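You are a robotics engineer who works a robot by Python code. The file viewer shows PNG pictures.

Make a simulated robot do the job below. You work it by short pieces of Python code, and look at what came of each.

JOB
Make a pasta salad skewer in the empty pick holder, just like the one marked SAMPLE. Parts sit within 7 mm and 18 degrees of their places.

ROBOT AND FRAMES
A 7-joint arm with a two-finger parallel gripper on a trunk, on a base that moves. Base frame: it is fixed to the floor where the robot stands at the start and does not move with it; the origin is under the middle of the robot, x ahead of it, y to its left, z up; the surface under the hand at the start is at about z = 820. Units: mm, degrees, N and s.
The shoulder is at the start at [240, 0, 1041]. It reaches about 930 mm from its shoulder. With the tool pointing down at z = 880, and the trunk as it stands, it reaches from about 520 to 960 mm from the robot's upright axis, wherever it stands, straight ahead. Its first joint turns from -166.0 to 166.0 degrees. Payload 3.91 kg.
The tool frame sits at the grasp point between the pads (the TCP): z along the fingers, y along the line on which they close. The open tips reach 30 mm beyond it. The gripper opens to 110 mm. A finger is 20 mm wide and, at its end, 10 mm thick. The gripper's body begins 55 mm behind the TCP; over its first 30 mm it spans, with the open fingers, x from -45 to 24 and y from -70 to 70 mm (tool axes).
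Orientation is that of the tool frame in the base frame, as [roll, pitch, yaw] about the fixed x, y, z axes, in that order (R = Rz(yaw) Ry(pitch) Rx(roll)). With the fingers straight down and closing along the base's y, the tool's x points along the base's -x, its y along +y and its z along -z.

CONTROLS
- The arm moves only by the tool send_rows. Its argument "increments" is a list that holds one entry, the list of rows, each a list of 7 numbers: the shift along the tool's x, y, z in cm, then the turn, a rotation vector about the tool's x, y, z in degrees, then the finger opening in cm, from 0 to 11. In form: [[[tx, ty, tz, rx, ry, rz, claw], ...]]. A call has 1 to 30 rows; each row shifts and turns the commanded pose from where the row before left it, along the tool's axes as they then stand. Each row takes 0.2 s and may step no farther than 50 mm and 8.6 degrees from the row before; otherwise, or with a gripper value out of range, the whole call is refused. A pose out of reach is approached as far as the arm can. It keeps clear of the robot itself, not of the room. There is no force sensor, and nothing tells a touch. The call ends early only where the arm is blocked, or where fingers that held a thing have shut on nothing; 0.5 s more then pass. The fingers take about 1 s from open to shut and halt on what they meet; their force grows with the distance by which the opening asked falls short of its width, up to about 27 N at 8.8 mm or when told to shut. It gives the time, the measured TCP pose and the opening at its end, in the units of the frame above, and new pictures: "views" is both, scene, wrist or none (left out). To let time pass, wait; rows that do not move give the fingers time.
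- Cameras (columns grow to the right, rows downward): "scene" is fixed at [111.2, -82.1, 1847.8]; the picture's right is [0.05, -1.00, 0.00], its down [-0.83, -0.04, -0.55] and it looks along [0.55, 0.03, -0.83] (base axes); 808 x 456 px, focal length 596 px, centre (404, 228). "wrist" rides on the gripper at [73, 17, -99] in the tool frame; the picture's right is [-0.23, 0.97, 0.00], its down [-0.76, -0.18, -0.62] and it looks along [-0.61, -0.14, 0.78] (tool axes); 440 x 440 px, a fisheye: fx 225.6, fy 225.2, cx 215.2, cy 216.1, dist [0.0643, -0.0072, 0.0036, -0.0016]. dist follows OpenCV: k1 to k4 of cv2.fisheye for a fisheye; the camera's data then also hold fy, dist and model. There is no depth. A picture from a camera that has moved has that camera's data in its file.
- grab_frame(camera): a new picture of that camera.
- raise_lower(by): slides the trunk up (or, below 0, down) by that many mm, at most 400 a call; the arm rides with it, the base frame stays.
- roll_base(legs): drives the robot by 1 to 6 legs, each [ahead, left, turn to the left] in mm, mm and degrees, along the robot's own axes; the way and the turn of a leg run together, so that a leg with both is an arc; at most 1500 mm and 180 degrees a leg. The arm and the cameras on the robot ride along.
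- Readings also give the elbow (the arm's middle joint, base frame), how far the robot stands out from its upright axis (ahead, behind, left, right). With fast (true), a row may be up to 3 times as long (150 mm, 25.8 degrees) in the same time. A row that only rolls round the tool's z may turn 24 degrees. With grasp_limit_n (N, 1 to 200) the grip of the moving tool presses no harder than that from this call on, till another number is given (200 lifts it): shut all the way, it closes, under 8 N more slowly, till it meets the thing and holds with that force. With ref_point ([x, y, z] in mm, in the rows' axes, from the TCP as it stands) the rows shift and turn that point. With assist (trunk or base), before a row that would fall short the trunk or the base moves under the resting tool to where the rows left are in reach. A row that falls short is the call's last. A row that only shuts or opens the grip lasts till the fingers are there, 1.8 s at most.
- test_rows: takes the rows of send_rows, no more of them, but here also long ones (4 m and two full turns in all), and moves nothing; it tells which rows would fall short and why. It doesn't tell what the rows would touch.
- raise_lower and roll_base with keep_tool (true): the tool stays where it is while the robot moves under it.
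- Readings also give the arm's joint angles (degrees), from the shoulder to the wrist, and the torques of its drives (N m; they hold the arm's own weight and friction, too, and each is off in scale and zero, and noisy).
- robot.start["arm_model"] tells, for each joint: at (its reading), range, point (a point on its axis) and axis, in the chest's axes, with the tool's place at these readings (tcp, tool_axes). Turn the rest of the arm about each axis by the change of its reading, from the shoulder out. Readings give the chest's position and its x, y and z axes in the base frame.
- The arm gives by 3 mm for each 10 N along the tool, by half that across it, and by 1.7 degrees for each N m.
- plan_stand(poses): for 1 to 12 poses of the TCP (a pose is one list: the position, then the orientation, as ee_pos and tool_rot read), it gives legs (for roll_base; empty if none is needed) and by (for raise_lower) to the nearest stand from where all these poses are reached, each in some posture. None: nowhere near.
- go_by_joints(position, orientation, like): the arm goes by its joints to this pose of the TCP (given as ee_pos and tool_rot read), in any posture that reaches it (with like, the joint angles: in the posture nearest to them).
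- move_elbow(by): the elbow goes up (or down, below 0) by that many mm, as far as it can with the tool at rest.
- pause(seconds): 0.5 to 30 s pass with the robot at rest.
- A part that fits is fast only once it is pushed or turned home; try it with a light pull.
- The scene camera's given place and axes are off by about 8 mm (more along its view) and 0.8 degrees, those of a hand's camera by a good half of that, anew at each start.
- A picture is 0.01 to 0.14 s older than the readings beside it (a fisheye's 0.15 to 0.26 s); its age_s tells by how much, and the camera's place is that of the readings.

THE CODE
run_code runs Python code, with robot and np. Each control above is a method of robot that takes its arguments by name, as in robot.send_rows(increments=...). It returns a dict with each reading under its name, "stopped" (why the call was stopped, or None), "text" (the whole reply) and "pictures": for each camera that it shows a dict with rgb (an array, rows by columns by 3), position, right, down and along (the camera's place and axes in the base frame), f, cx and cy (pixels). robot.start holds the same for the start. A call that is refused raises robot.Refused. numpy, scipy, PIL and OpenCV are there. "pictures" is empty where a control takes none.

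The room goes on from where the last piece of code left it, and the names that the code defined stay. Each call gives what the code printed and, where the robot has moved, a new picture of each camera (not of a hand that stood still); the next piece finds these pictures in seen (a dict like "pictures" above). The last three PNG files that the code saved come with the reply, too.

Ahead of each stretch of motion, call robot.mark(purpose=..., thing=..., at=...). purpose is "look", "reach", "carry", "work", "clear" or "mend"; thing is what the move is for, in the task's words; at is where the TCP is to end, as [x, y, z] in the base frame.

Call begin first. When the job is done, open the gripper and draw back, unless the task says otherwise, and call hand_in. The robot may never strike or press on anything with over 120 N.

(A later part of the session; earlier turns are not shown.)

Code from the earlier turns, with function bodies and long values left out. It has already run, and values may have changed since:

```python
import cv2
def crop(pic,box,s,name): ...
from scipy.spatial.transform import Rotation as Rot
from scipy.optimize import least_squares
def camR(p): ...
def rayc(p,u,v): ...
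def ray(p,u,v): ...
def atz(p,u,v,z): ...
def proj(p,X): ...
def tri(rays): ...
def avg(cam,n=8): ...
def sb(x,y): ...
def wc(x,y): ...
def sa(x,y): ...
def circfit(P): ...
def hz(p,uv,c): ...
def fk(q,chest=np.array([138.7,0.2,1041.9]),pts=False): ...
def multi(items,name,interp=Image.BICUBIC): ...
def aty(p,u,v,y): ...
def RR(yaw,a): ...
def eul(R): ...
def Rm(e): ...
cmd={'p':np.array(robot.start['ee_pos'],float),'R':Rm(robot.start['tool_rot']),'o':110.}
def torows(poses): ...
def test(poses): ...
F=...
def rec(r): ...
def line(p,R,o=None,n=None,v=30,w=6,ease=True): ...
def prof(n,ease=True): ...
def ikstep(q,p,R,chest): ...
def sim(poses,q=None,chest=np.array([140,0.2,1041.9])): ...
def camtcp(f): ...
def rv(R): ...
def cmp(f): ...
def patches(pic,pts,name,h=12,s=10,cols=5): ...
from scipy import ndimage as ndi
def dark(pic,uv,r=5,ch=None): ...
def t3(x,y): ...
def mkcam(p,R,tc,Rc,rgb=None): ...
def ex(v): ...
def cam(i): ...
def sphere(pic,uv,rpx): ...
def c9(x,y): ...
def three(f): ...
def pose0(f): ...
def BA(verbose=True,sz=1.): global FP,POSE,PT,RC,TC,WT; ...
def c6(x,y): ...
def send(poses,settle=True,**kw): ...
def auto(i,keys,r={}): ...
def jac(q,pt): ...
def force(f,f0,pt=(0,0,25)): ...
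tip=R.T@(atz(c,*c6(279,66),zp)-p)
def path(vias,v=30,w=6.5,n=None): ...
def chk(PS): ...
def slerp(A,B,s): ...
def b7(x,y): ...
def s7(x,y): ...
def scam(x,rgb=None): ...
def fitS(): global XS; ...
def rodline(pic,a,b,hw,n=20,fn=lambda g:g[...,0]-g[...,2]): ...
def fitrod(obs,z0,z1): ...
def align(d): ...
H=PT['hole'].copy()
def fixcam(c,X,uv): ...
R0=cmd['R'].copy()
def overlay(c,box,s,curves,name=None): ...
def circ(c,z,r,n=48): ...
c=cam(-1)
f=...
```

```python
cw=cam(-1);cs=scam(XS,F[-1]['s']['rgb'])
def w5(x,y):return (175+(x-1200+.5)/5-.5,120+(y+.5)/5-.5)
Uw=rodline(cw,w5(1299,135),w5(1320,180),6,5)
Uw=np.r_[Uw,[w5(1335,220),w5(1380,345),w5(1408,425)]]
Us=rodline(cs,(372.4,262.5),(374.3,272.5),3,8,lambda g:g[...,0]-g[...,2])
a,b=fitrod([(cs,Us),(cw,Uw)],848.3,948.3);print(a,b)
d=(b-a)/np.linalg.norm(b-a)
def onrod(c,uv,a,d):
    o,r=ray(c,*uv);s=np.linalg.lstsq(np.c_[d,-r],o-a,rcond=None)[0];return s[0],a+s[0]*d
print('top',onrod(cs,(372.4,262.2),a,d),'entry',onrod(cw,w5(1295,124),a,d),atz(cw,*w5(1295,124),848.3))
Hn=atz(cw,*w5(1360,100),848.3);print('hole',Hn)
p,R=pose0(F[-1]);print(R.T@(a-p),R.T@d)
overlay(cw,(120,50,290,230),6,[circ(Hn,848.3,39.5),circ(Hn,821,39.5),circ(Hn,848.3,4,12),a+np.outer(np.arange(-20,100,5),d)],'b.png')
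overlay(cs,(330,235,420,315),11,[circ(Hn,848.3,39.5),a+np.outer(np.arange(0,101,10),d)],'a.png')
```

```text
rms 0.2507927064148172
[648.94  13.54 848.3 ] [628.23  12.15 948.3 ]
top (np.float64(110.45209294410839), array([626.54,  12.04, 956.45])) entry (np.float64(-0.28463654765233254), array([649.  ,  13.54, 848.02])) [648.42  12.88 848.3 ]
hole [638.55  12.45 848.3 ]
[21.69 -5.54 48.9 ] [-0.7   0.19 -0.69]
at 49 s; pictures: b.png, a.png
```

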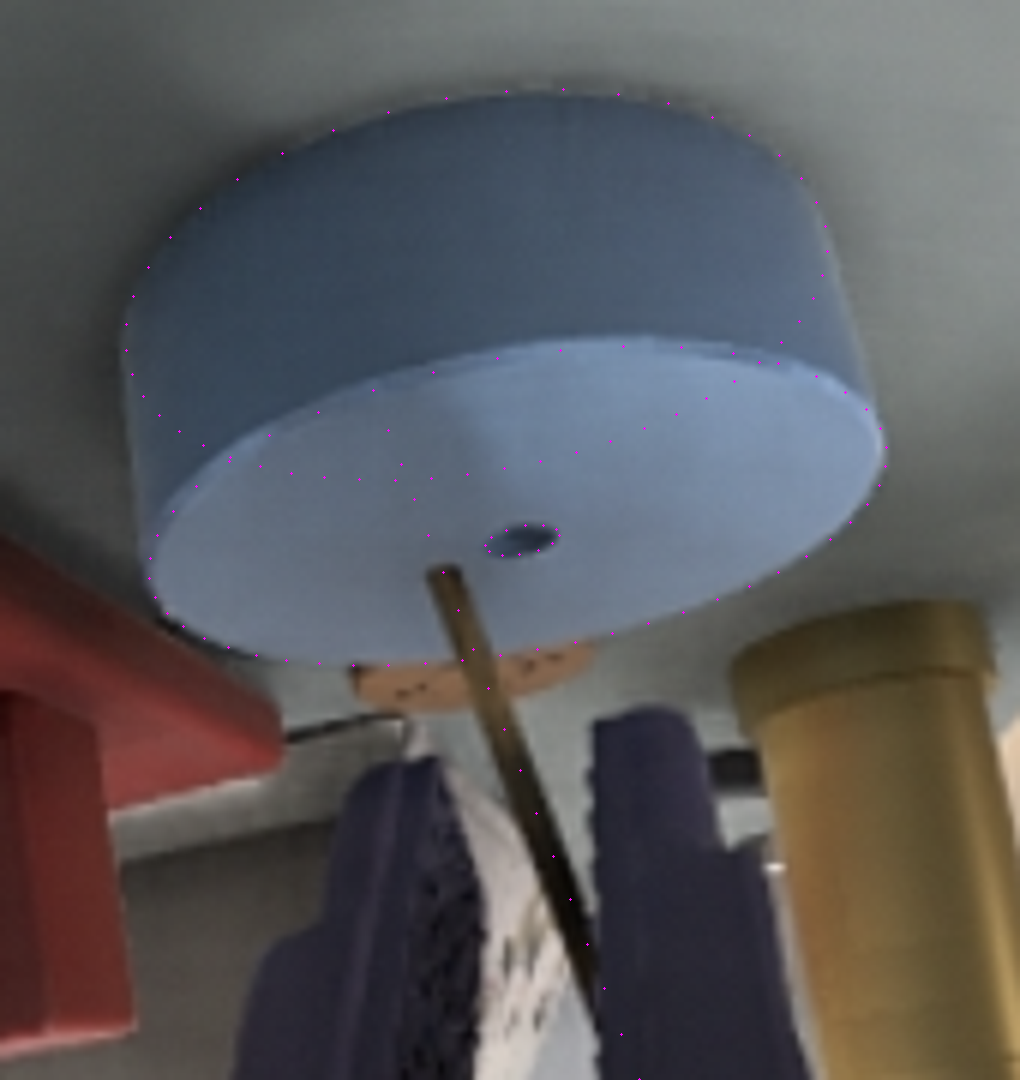

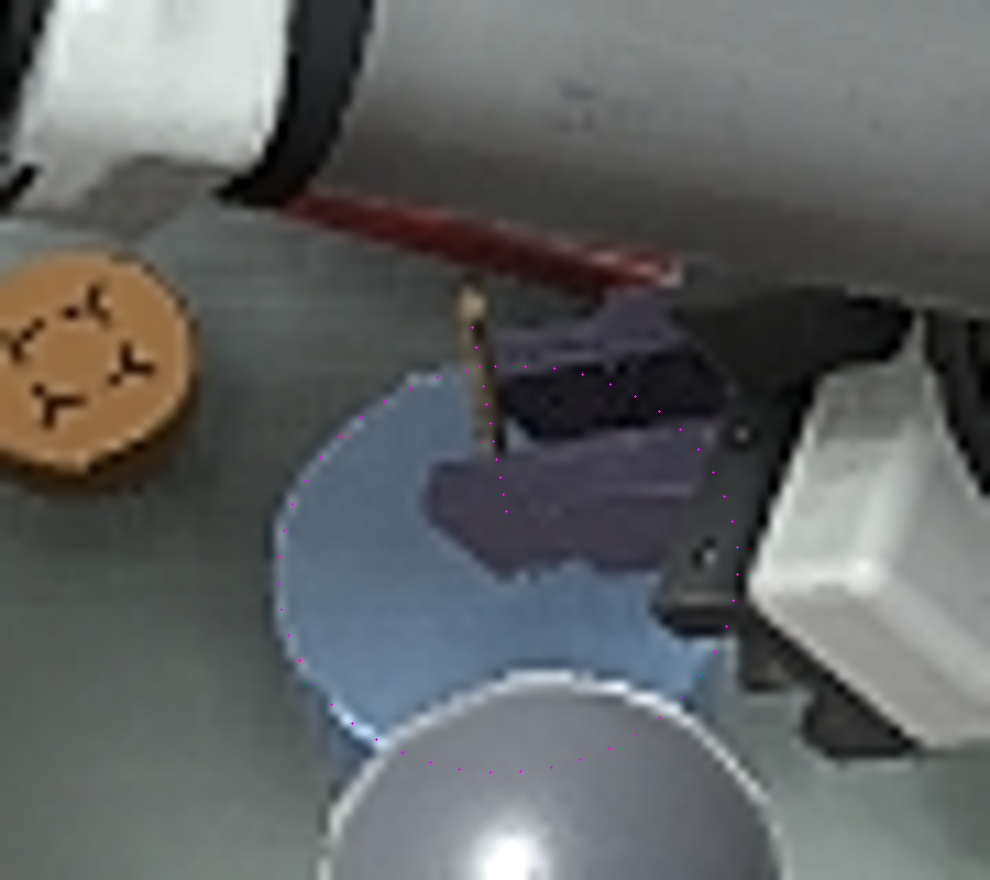

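```python
yv=R0[:,1]-d*(R0[:,1]@d);yv/=np.linalg.norm(yv)
R1=Rot.from_rotvec(np.cross(R0[:,1],yv)).as_matrix()@R0
dt=R1.T@d;print(dt)
gp=a+46*d;off=p-cmd['p'];p1=gp-R1@np.array([-4,0,24.])-off;print(p1-cmd['p'],off)
PS=line(p1,R1,16,n=4);test(PS+[(p1+20*d,R1,0)])
for q,Q,o in PS:print(Q.T@(a+46*d-q-off))
robot.mark(purpose='mend',thing='pick',at=[float(v) for v in p1])
f=send(PS)
multi([(f['w'],(150,90,260,230),6),(f['s'],(330,235,420,315),8)],'a.png')
```

```text
[-0.71  0.   -0.7 ]
[-6.01  0.49  9.02] [-1.18 -0.19 -1.65]
every row is in reach
[-9.33  2.47 18.16]
[-7.29  1.18 20.41]
[-5.12  0.29 22.78]
[-4. -0. 24.]
F 27 t 50.4 stop None p [632.3  -8.3 907.2] err [-0.53 -2.05 -0.2 ] rerr [ 0.18  0.11 -0.01] open 14.4
   q [-38.0, 115.4, 102.9, 131.7, 99.8, 109.8, 11.4] tq [0.02, 13.33, -6.19, -1.49, 0.27, 0.59, 0.1] elbow [518.4, 172.4, 1186.6] chest [138.9, -0.2, 1040.7] cam [ 73.52  17.66 -96.54]
at 50 s; pictures: scene, wrist, a.png
```

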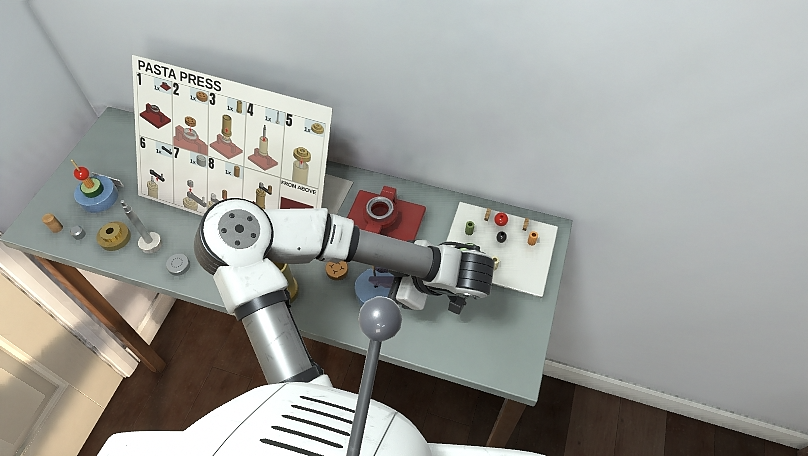

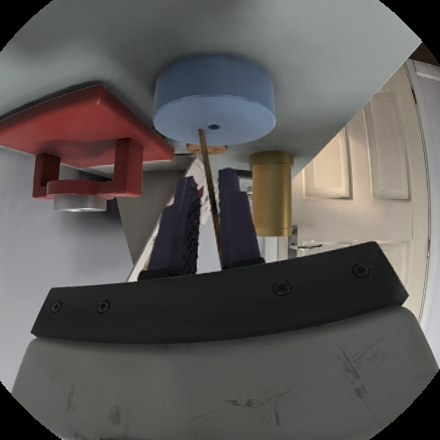

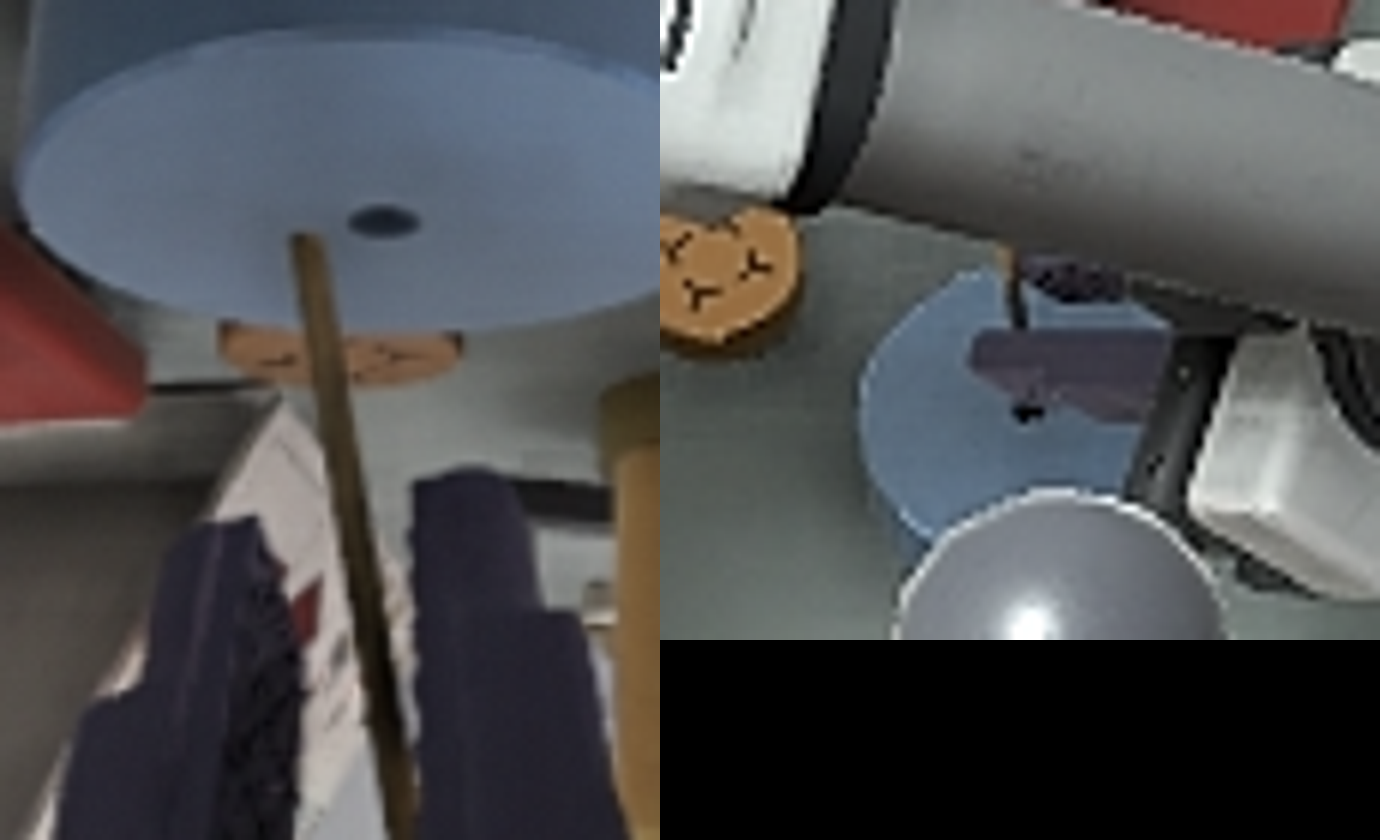

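```python
p0=cmd['p'].copy()
robot.mark(purpose='mend',thing='pick',at=[float(v) for v in p0+14*d])
f=send([(p0,R1,0)]+[(p0+d*s,R1,0) for s in(2,5,8,11,14)]);force(f,F[27],(20,0,50))
multi([(f['w'],(130,30,300,200),5),(f['s'],(330,235,420,315),7)],'a.png')
```

```text
F 28 t 53.0 stop None p [629.7  -6.4 917. ] err [-0.29  0.04 -4.11] rerr [ 0.08  0.05 -0.09] open 2.6
   q [-39.2, 116.6, 100.9, 132.4, 98.4, 110.0, 12.2] tq [0.07, 13.84, -7.02, -1.81, 0.21, 1.18, 0.2] elbow [514.3, 179.2, 1198.6] chest [139.1, -0.2, 1040.7] cam [ 72.43  17.   -98.44]
ext force [ 1.05  0.01 -3.27] res [ 0.06 -0.41 -0.22 -0.32 -0.08  0.02  0.09]
at 53 s; pictures: scene, wrist, a.png
```

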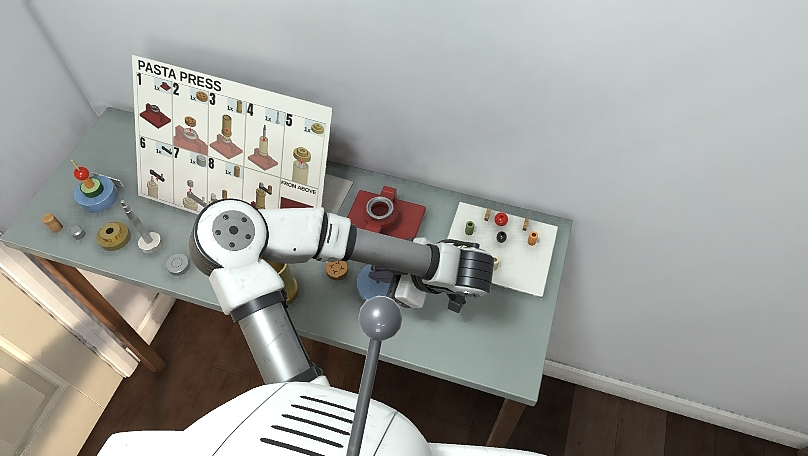

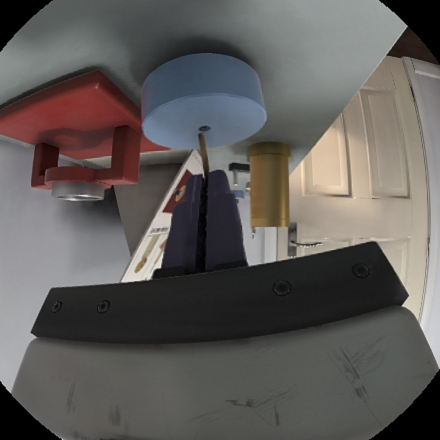

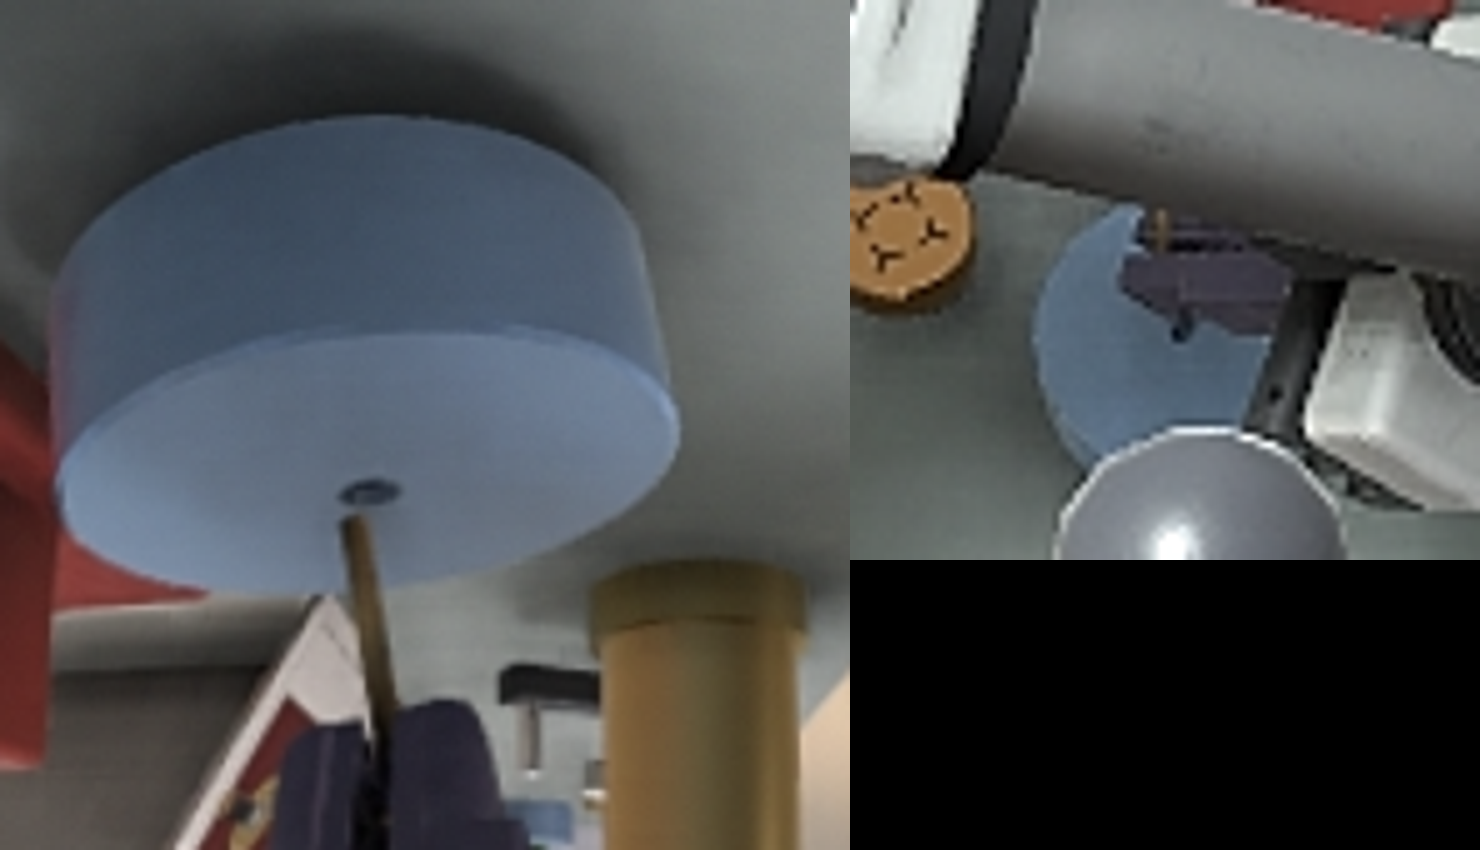

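```python
for k in range(3): f=rec(robot.pause(seconds=0.5));force(f,F[27],(20,0,50))
multi([(F[i]['w'],(120,30,290,200),3) for i in(-3,-2,-1)],'a.png')
multi([(F[i]['s'],(340,245,410,315),7) for i in(-3,-2,-1)],'b.png')
```

```text
F 29 t 56.5 stop None p [629.4  -6.8 917.4] err [-0.59 -0.36 -3.71] rerr [ 0.06 -0.28 -0.06] open 2.6
   q [-39.2, 116.7, 100.9, 132.6, 98.7, 110.0, 11.9] tq [-0.17, 14.81, -6.53, -1.88, 0.35, 1.06, 0.09] elbow [512.8, 179.0, 1197.7] chest [139.0, -0.2, 1040.7] cam [ 71.74  18.06 -99.47]
ext force [ 0.14 -0.49 -2.62] res [ 0.01  0.6   0.07 -0.17 -0.09 -0.06 -0.01]
F 30 t 57.3 stop None p [629.   -7.1 918.5] err [-0.99 -0.66 -2.61] rerr [ 0.17 -0.09 -0.14] open 1.9
   q [-39.2, 116.7, 100.9, 132.5, 98.4, 110.0, 12.0] tq [0.22, 14.09, -6.85, -1.89, 0.85, 0.99, 0.0] elbow [512.8, 179.0, 1197.7] chest [139.0, -0.2, 1040.7] cam [ 73.13  16.18 -97.93]
ext force [-1.25  0.16 -2.67] res [ 0.12 -0.25  0.1   0.19  0.07  0.04 -0.07]
F 31 t 58.1 stop None p [629.2  -6.5 918.7] err [-0.79 -0.06 -2.41] rerr [-0.22  0.13  0.09] open 2.2
   q [-39.3, 116.6, 100.8, 132.2, 98.1, 110.0, 12.2] tq [-0.43, 14.64, -6.98, -1.96, 0.59, 1.07, 0.04] elbow [512.9, 178.2, 1197.7] chest [139.1, -0.2, 1040.7] cam [ 73.82  16.91 -97.75]
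ext force [-0.54 -0.26 -3.02] res [-0.35  0.24 -0.15 -0.03 -0.04 -0.04 -0.04]
at 58 s; pictures: scene, wrist, a.png, b.png
```

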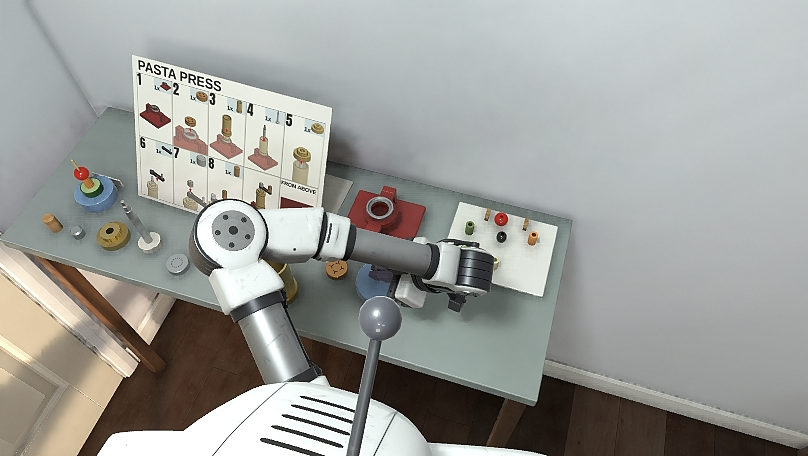

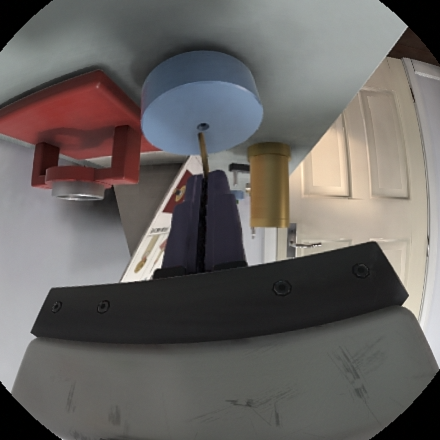

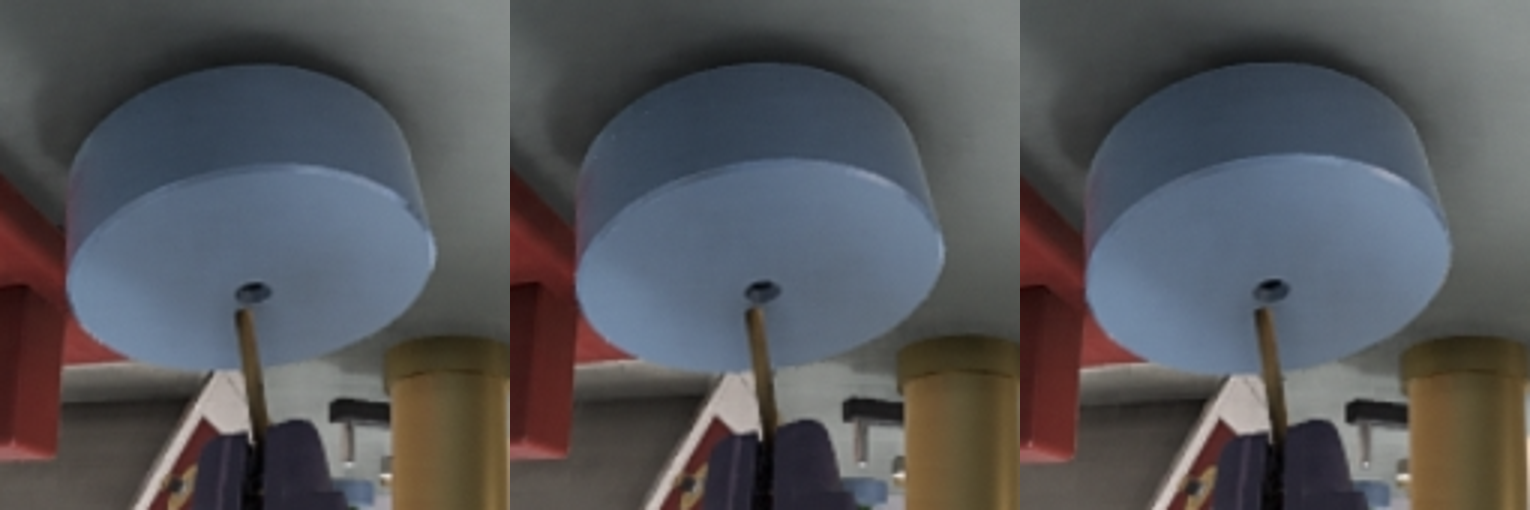

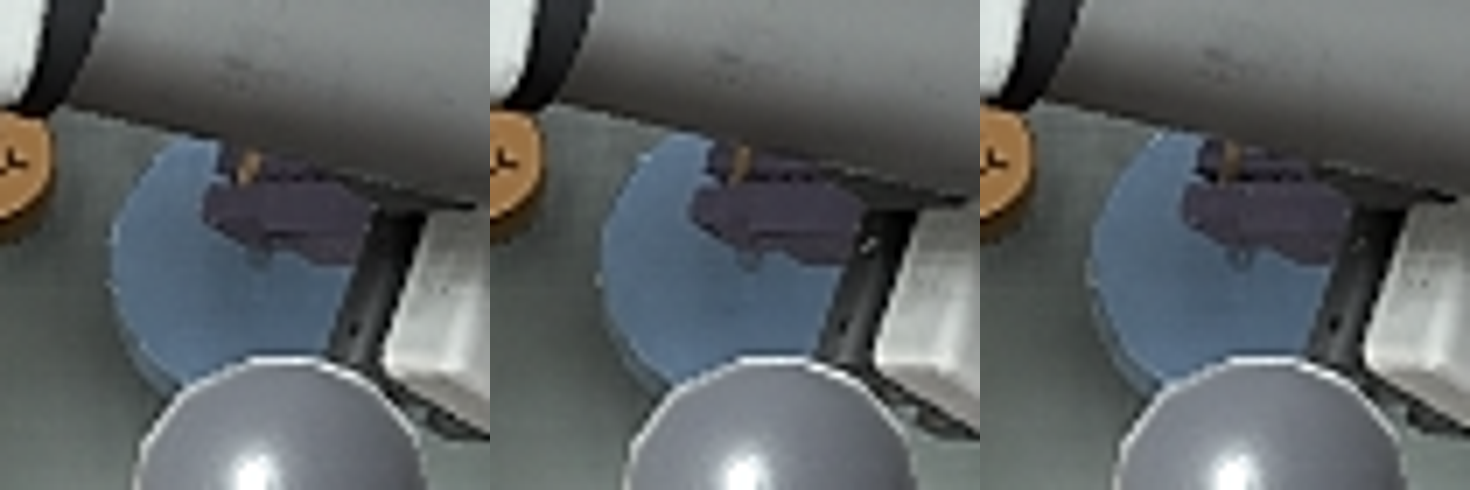

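```python
for k in range(3): f=rec(robot.pause(seconds=1.5));force(f,F[27],(20,0,50))
multi([(F[i]['w'],(120,30,290,200),3) for i in(-3,-2,-1)],'a.png')
multi([(F[i]['s'],(340,245,410,315),7) for i in(-3,-2,-1)],'b.png')
```

```text
F 32 t 62.6 stop None p [628.9  -7.  918.7] err [-1.09 -0.56 -2.41] rerr [-0.03 -0.21 -0.28] open 3.0
   q [-39.3, 116.7, 100.8, 132.6, 98.6, 109.9, 12.1] tq [0.03, 14.4, -7.06, -2.22, 0.46, 1.0, 0.11] elbow [512.9, 178.2, 1197.7] chest [139.1, -0.2, 1040.7] cam [ 72.43  16.16 -98.67]
ext force [-0.38  0.09 -2.88] res [-0.03  0.1  -0.17 -0.36 -0.14 -0.03  0.03]
F 33 t 64.4 stop None p [628.7  -7.  918.8] err [-1.29 -0.56 -2.31] rerr [-0.12  0.13 -0.01] open 1.8
   q [-39.3, 116.7, 100.7, 132.4, 98.2, 109.9, 12.3] tq [0.24, 13.94, -6.76, -1.96, 0.67, 1.03, 0.08] elbow [512.9, 178.2, 1197.7] chest [139.1, -0.2, 1040.7] cam [ 72.78  17.61 -97.69]
ext force [-0.78 -0.07 -2.54] res [ 0.24 -0.32  0.05 -0.01  0.02  0.04  0.  ]
F 34 t 66.2 stop None p [630.2  -5.6 918.5] err [ 0.21  0.84 -2.61] rerr [-0.03 -0.08 -0.14] open 2.2
   q [-39.3, 116.7, 100.7, 132.5, 98.5, 109.8, 12.2] tq [-0.26, 14.8, -6.59, -2.15, 0.61, 1.1, 0.06] elbow [512.9, 178.2, 1197.7] chest [139.1, -0.2, 1040.7] cam [ 73.36  18.68 -99.56]
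ext force [-0.91 -0.76 -2.67] res [ 0.01  0.41  0.05 -0.12 -0.07 -0.04 -0.02]
at 66 s; pictures: scene, wrist, a.png, b.png
```

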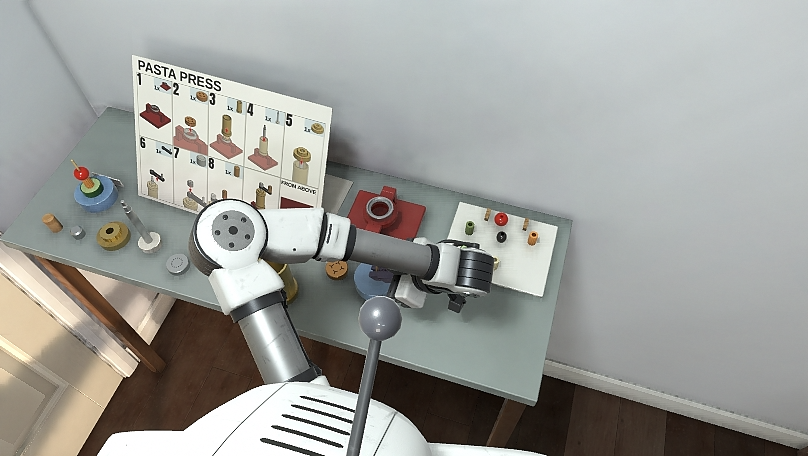

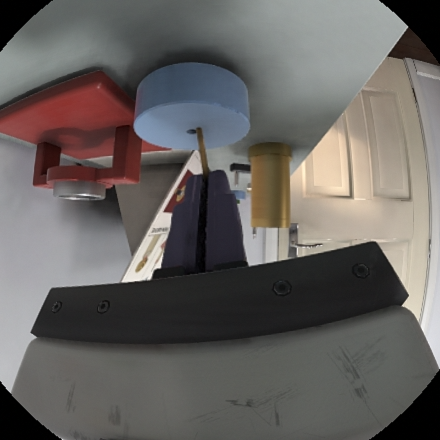

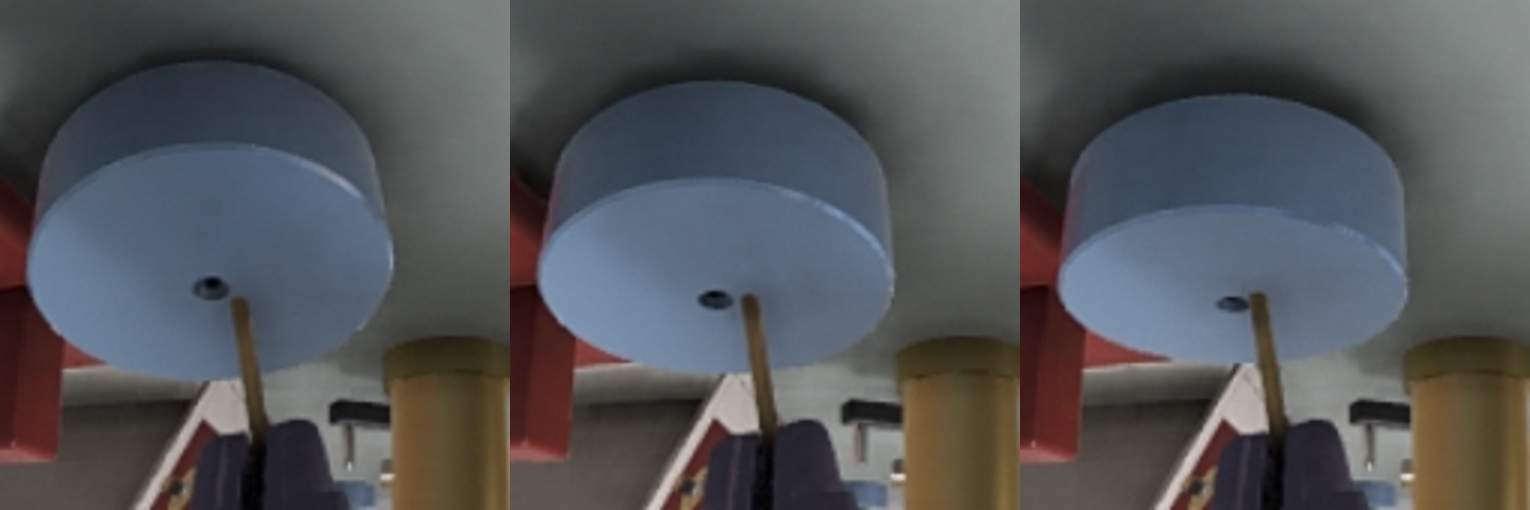

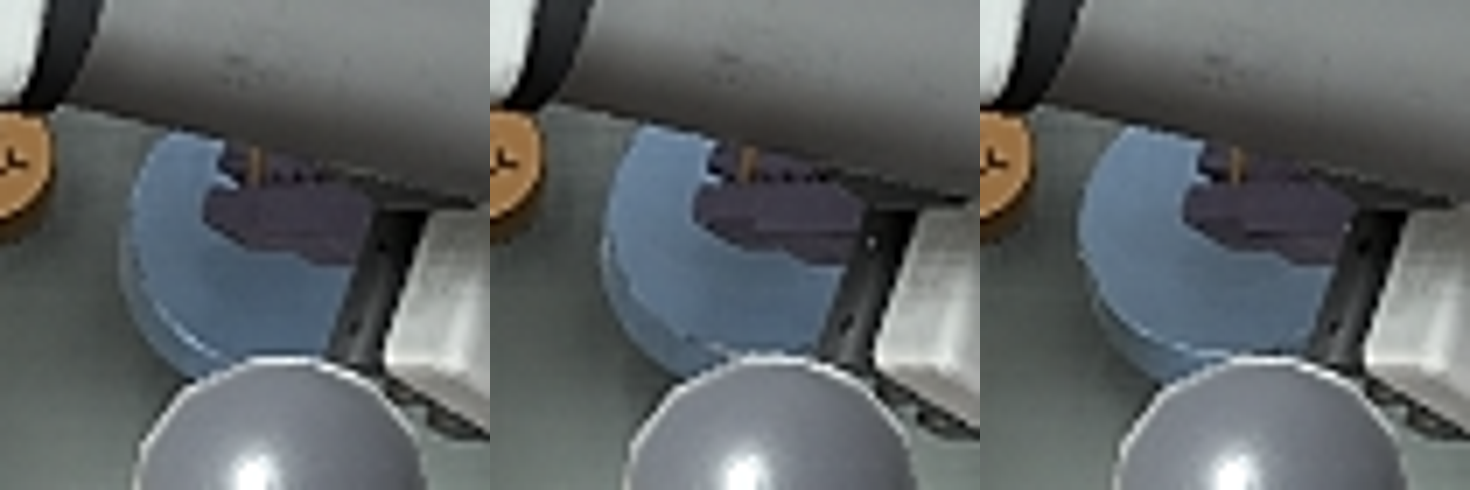

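```python
def holdermask(pic):
    g=cv2.resize(pic['rgb'],None,fx=3,fy=3,interpolation=cv2.INTER_CUBIC).astype(float)
    s=(g[...,2]-g[...,0])/(g[...,2]+g[...,0]+1);m=(s>.10)&(g[...,1]>g[...,0]*1.08)
    L,n=ndi.label(ndi.binary_opening(m,iterations=2));k=np.argmax(np.bincount(L.ravel())[1:])+1
    cnt=max(cv2.findContours((L==k).astype(np.uint8),cv2.RETR_EXTERNAL,cv2.CHAIN_APPROX_NONE)[0],key=len)
    h=cv2.convexHull(cnt)[:,0];return (h+.5)/3-.5
def fitholder(c,hole_uv,x0):
    Hh=holdermask(c);D_=np.array([ray(c,*u)[1] for u in Hh]);o=c['position'];t=np.linspace(0,2*np.pi,90,endpoint=False)
    dirs=np.c_[np.cos(t),np.sin(t)][::2];sup=(Hh@dirs.T).max(0)
    def pts(x):
        Q=ex([x[3],x[4],0]);return x[:3]+np.r_[np.c_[39.7*np.cos(t),39.7*np.sin(t),0*t-.3],np.c_[39.7*np.cos(t),39.7*np.sin(t),0*t-27.5]]@Q.T
    s=least_squares(lambda x:np.r_[(proj(c,pts(x))@dirs.T).max(0)-sup,3*(proj(c,x[:3])-hole_uv)],x0,loss='soft_l1');return s.x,s.fun.std()
def q3(x,y,k):return np.array([120+(x-510*k+.5)/3-.5,30+(y+.5)/3-.5])
for i,hu,eu in[(28,(130+370/5-.4,30+491/5-.4),(130+354/5-.4,30+520/5-.4)),(29,q3(253,292,0),q3(243,312,0)),(31,q3(1271,290,2),q3(1262,311,2)),(32,q3(211,288,0),q3(239,302,0)),(33,q3(716,299,1),q3(749,299,1)),(34,q3(1233,303,2),q3(1258,296,2))]:
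    c=cam(i);x,e_=fitholder(c,np.array(hu),[642,10,858,0,0]);n=ex([x[3],x[4],0])[:,2];o,r_=ray(c,*eu);E=o+r_*((x[:3]-o)@n)/(r_@n);p,R=pose0(F[i]);Et=R.T@(E-p)
    print(i,x,round(e_,2),'entry',Et,np.linalg.norm(Et-[-4,0,24]).round(1),'r',np.linalg.norm(E-x[:3]).round(1))
f=rec(robot.pause(seconds=0.5));force(f,F[27],(20,0,50))
multi([(f['w'],(110,30,280,200),5),(f['s'],(330,235,420,315),7)],'a.png')
```

```text
28 [641.57  10.42 860.37  -1.87  -7.41] 0.87 entry [24.57 -0.53 60.73] 46.5 r 11.6
29 [642.19  11.24 860.06   5.16 -11.24] 0.78 entry [24.67 -0.28 60.11] 46.1 r 10.1
31 [642.33  11.57 859.09   7.5  -12.91] 0.9 entry [24.87 -0.48 60.42] 46.5 r 9.9
32 [650.56   7.02 859.44  12.57 -11.39] 0.75 entry [27.63 -0.38 58.85] 47.1 r 9.0
33 [653.74  11.27 859.58   8.89  -5.28] 0.67 entry [28.04 -0.32 59.87] 48.1 r 7.8
34 [654.71  15.05 859.29   3.29  -2.46] 0.56 entry [28.71 -0.4  60.2 ] 48.8 r 6.2
F 35 t 69.6 stop None p [630.5  -5.4 918.9] err [ 0.51  1.04 -2.21] rerr [0.08 0.05 0.01] open 2.9
   q [-39.1, 116.7, 100.9, 132.3, 98.3, 110.1, 12.2] tq [0.41, 14.27, -5.74, -0.88, 0.24, 0.72, -0.01] elbow [514.1, 176.5, 1194.3] chest [139.1, -0.2, 1040.7] cam [ 74.21  18.06 -99.74]
ext force [ 0.95  0.15 -0.92] res [ 0.34  0.78  0.6   0.42  0.11 -0.02 -0.12]
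at 70 s; pictures: scene, wrist, a.png
```

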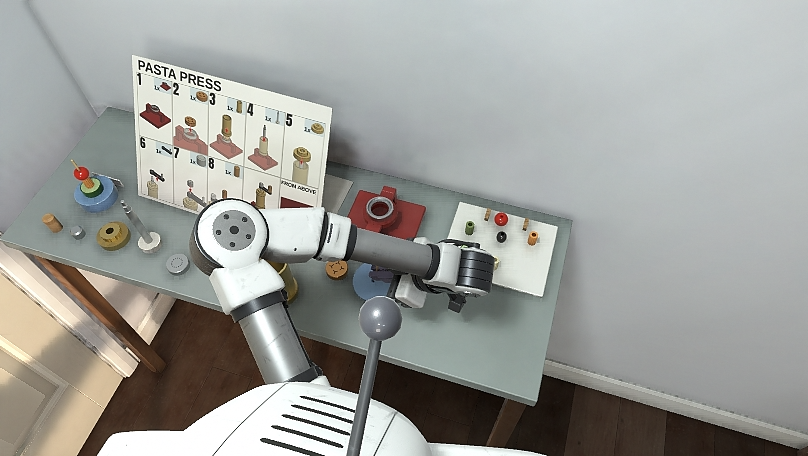

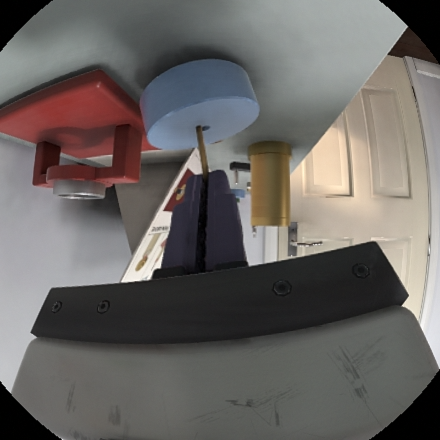

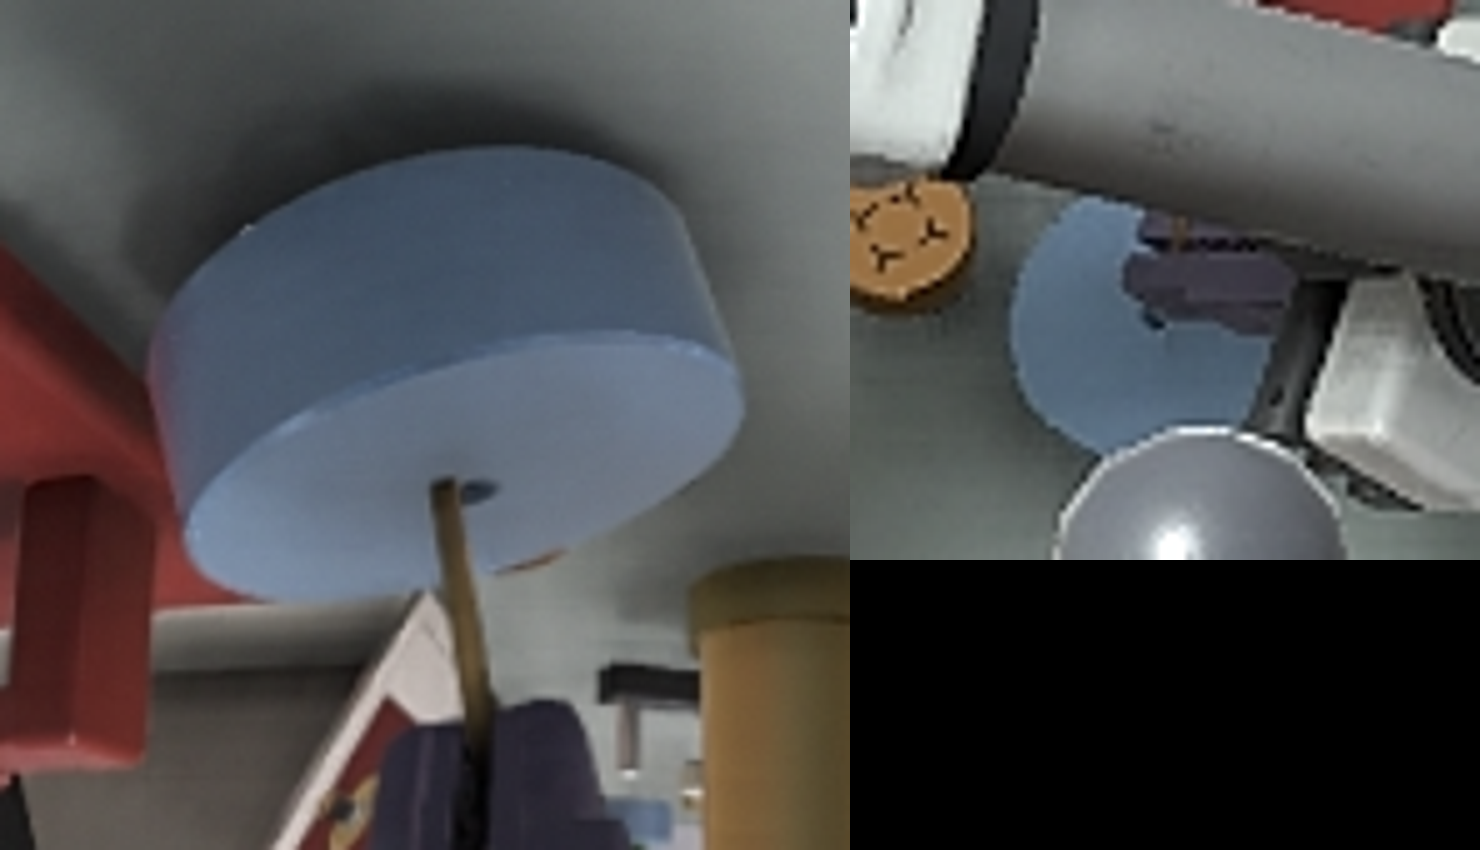

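```python
for k in range(3): f=rec(robot.pause(seconds=1.5));force(f,F[27],(20,0,50))
multi([(F[i]['w'],(120,30,290,230),3) for i in(-3,-2,-1)],'a.png')
multi([(F[i]['s'],(340,245,410,315),7) for i in(-3,-2,-1)],'b.png')
```

```text
F 36 t 72.3 stop None p [630.4  -5.3 918.2] err [ 0.41  1.14 -2.91] rerr [0.19 0.18 0.06] open 2.8
   q [-39.1, 116.7, 101.0, 132.2, 98.2, 110.0, 12.3] tq [-0.58, 13.89, -7.06, -1.9, 0.64, 1.02, 0.02] elbow [514.1, 176.5, 1194.3] chest [139.0, -0.2, 1040.7] cam [ 74.    17.53 -99.8 ]
ext force [-0.77 -0.3  -2.43] res [-0.49 -0.36 -0.35  0.04  0.    0.   -0.06]
F 37 t 74.2 stop None p [630.4  -5.3 918.3] err [ 0.41  1.14 -2.81] rerr [0.28 0.1  0.09] open 2.9
   q [-39.0, 116.7, 101.1, 132.2, 98.3, 110.1, 12.2] tq [-0.63, 14.18, -6.95, -1.6, 0.62, 0.79, 0.05] elbow [512.2, 179.1, 1195.6] chest [139.0, -0.2, 1040.7] cam [ 74.15  17.49 -99.74]
ext force [-0.64  0.15 -1.84] res [-0.72  0.19 -0.25  0.23  0.05 -0.05 -0.03]
F 38 t 76.0 stop None p [630.5  -5.3 918.1] err [ 0.51  1.14 -3.01] rerr [0.18 0.11 0.09] open 2.8
   q [-39.1, 116.6, 101.0, 132.2, 98.3, 110.0, 12.2] tq [0.48, 14.02, -6.81, -1.99, 0.49, 1.1, 0.06] elbow [513.3, 177.7, 1195.8] chest [139.1, -0.2, 1040.7] cam [ 75.05  17.9  -99.34]
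ext force [-0.13  0.09 -3.  ] res [ 0.42 -0.29  0.07 -0.19 -0.05  0.04 -0.03]
at 76 s; pictures: scene, wrist, a.png, b.png
```

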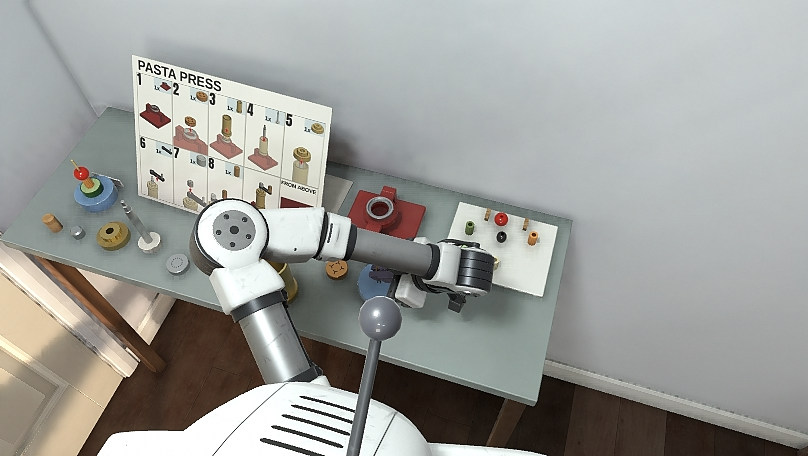

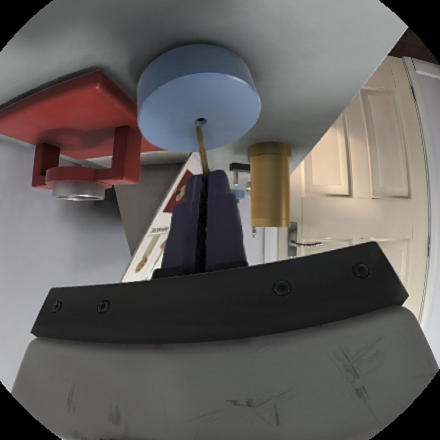

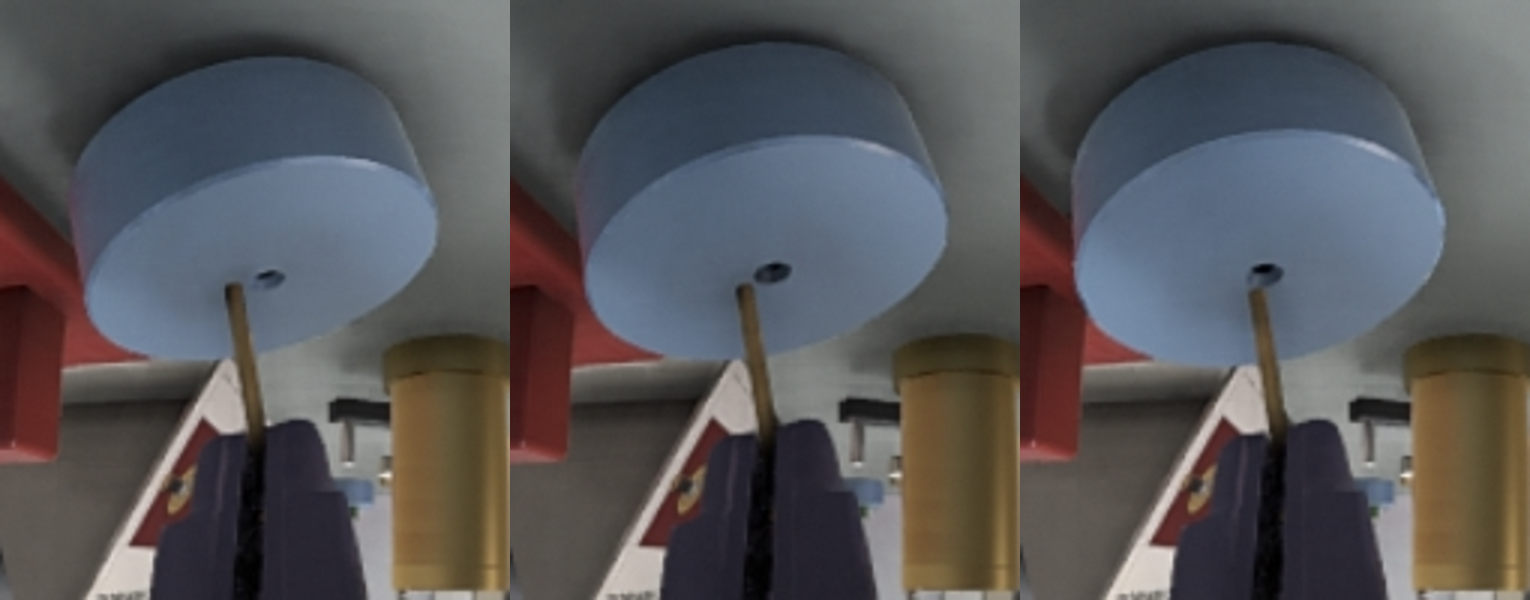

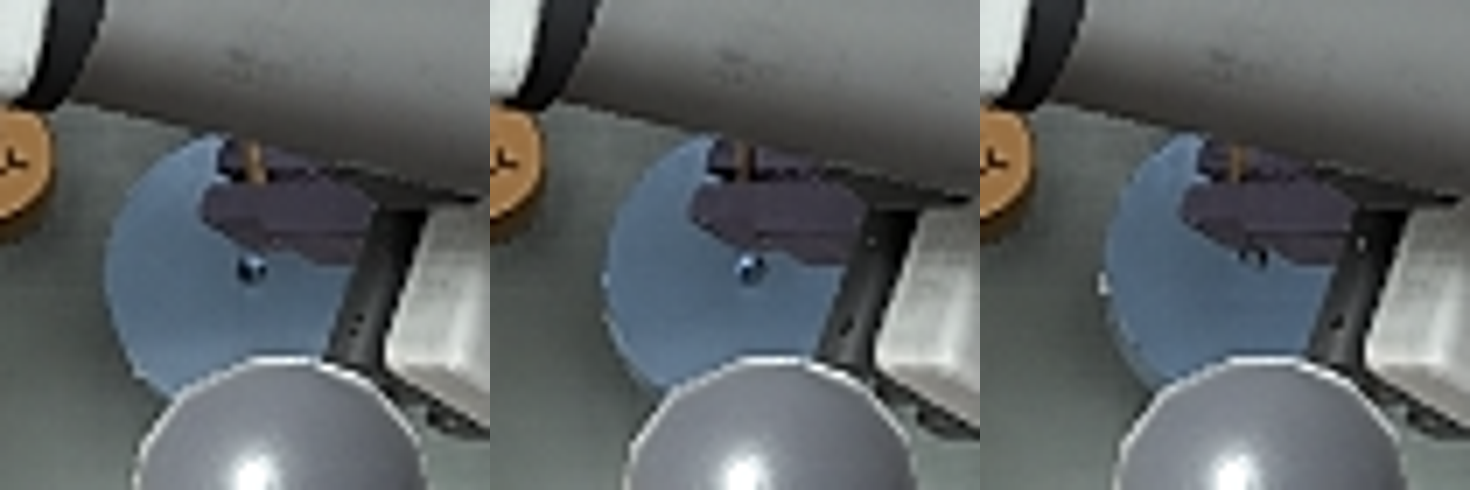

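```python
for k in range(3): f=rec(robot.pause(seconds=2));force(f,F[27],(20,0,50))
multi([(F[i]['w'],(120,30,290,230),3) for i in(-3,-2,-1)],'a.png')
multi([(F[i]['s'],(340,245,410,315),7) for i in(-3,-2,-1)],'b.png')
```

```text
F 39 t 80.9 stop None p [630.9  -6.8 918. ] err [ 0.91 -0.36 -3.11] rerr [ 0.06 -0.35 -0.23] open 2.0
   q [-39.1, 116.7, 101.0, 132.4, 98.7, 109.9, 12.0] tq [-0.62, 14.77, -6.64, -1.65, 0.27, 1.09, 0.12] elbow [513.3, 177.7, 1195.8] chest [139.1, -0.2, 1040.7] cam [ 73.34  18.14 -98.63]
ext force [ 0.64 -0.6  -2.7 ] res [-0.39  0.58 -0.1  -0.06 -0.06 -0.08  0.02]
F 40 t 83.2 stop None p [630.5  -6.6 918. ] err [ 0.51 -0.16 -3.11] rerr [0.09 0.25 0.14] open 2.6
   q [-39.1, 116.6, 101.0, 132.2, 98.2, 110.0, 12.3] tq [-0.06, 14.15, -7.04, -1.92, 0.7, 1.1, -0.03] elbow [513.3, 177.7, 1195.8] chest [139.1, -0.2, 1040.7] cam [ 72.93  18.71 -98.18]
ext force [-0.73 -0.   -3.12] res [-0.09 -0.29 -0.1   0.06  0.01  0.03 -0.1 ]
F 41 t 85.5 stop None p [630.5  -6.5 918. ] err [ 0.51 -0.06 -3.11] rerr [-0.04 -0.28  0.04] open 2.4
   q [-39.1, 116.7, 101.0, 132.4, 98.5, 110.0, 11.9] tq [-0.39, 13.82, -7.13, -2.1, 0.56, 0.95, 0.09] elbow [513.3, 177.7, 1195.8] chest [139.0, -0.2, 1040.7] cam [  73.4    18.66 -100.01]
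ext force [-0.75 -0.1  -2.26] res [-0.38 -0.35 -0.4  -0.19 -0.06 -0.    0.01]
at 86 s; pictures: scene, wrist, a.png, b.png
```

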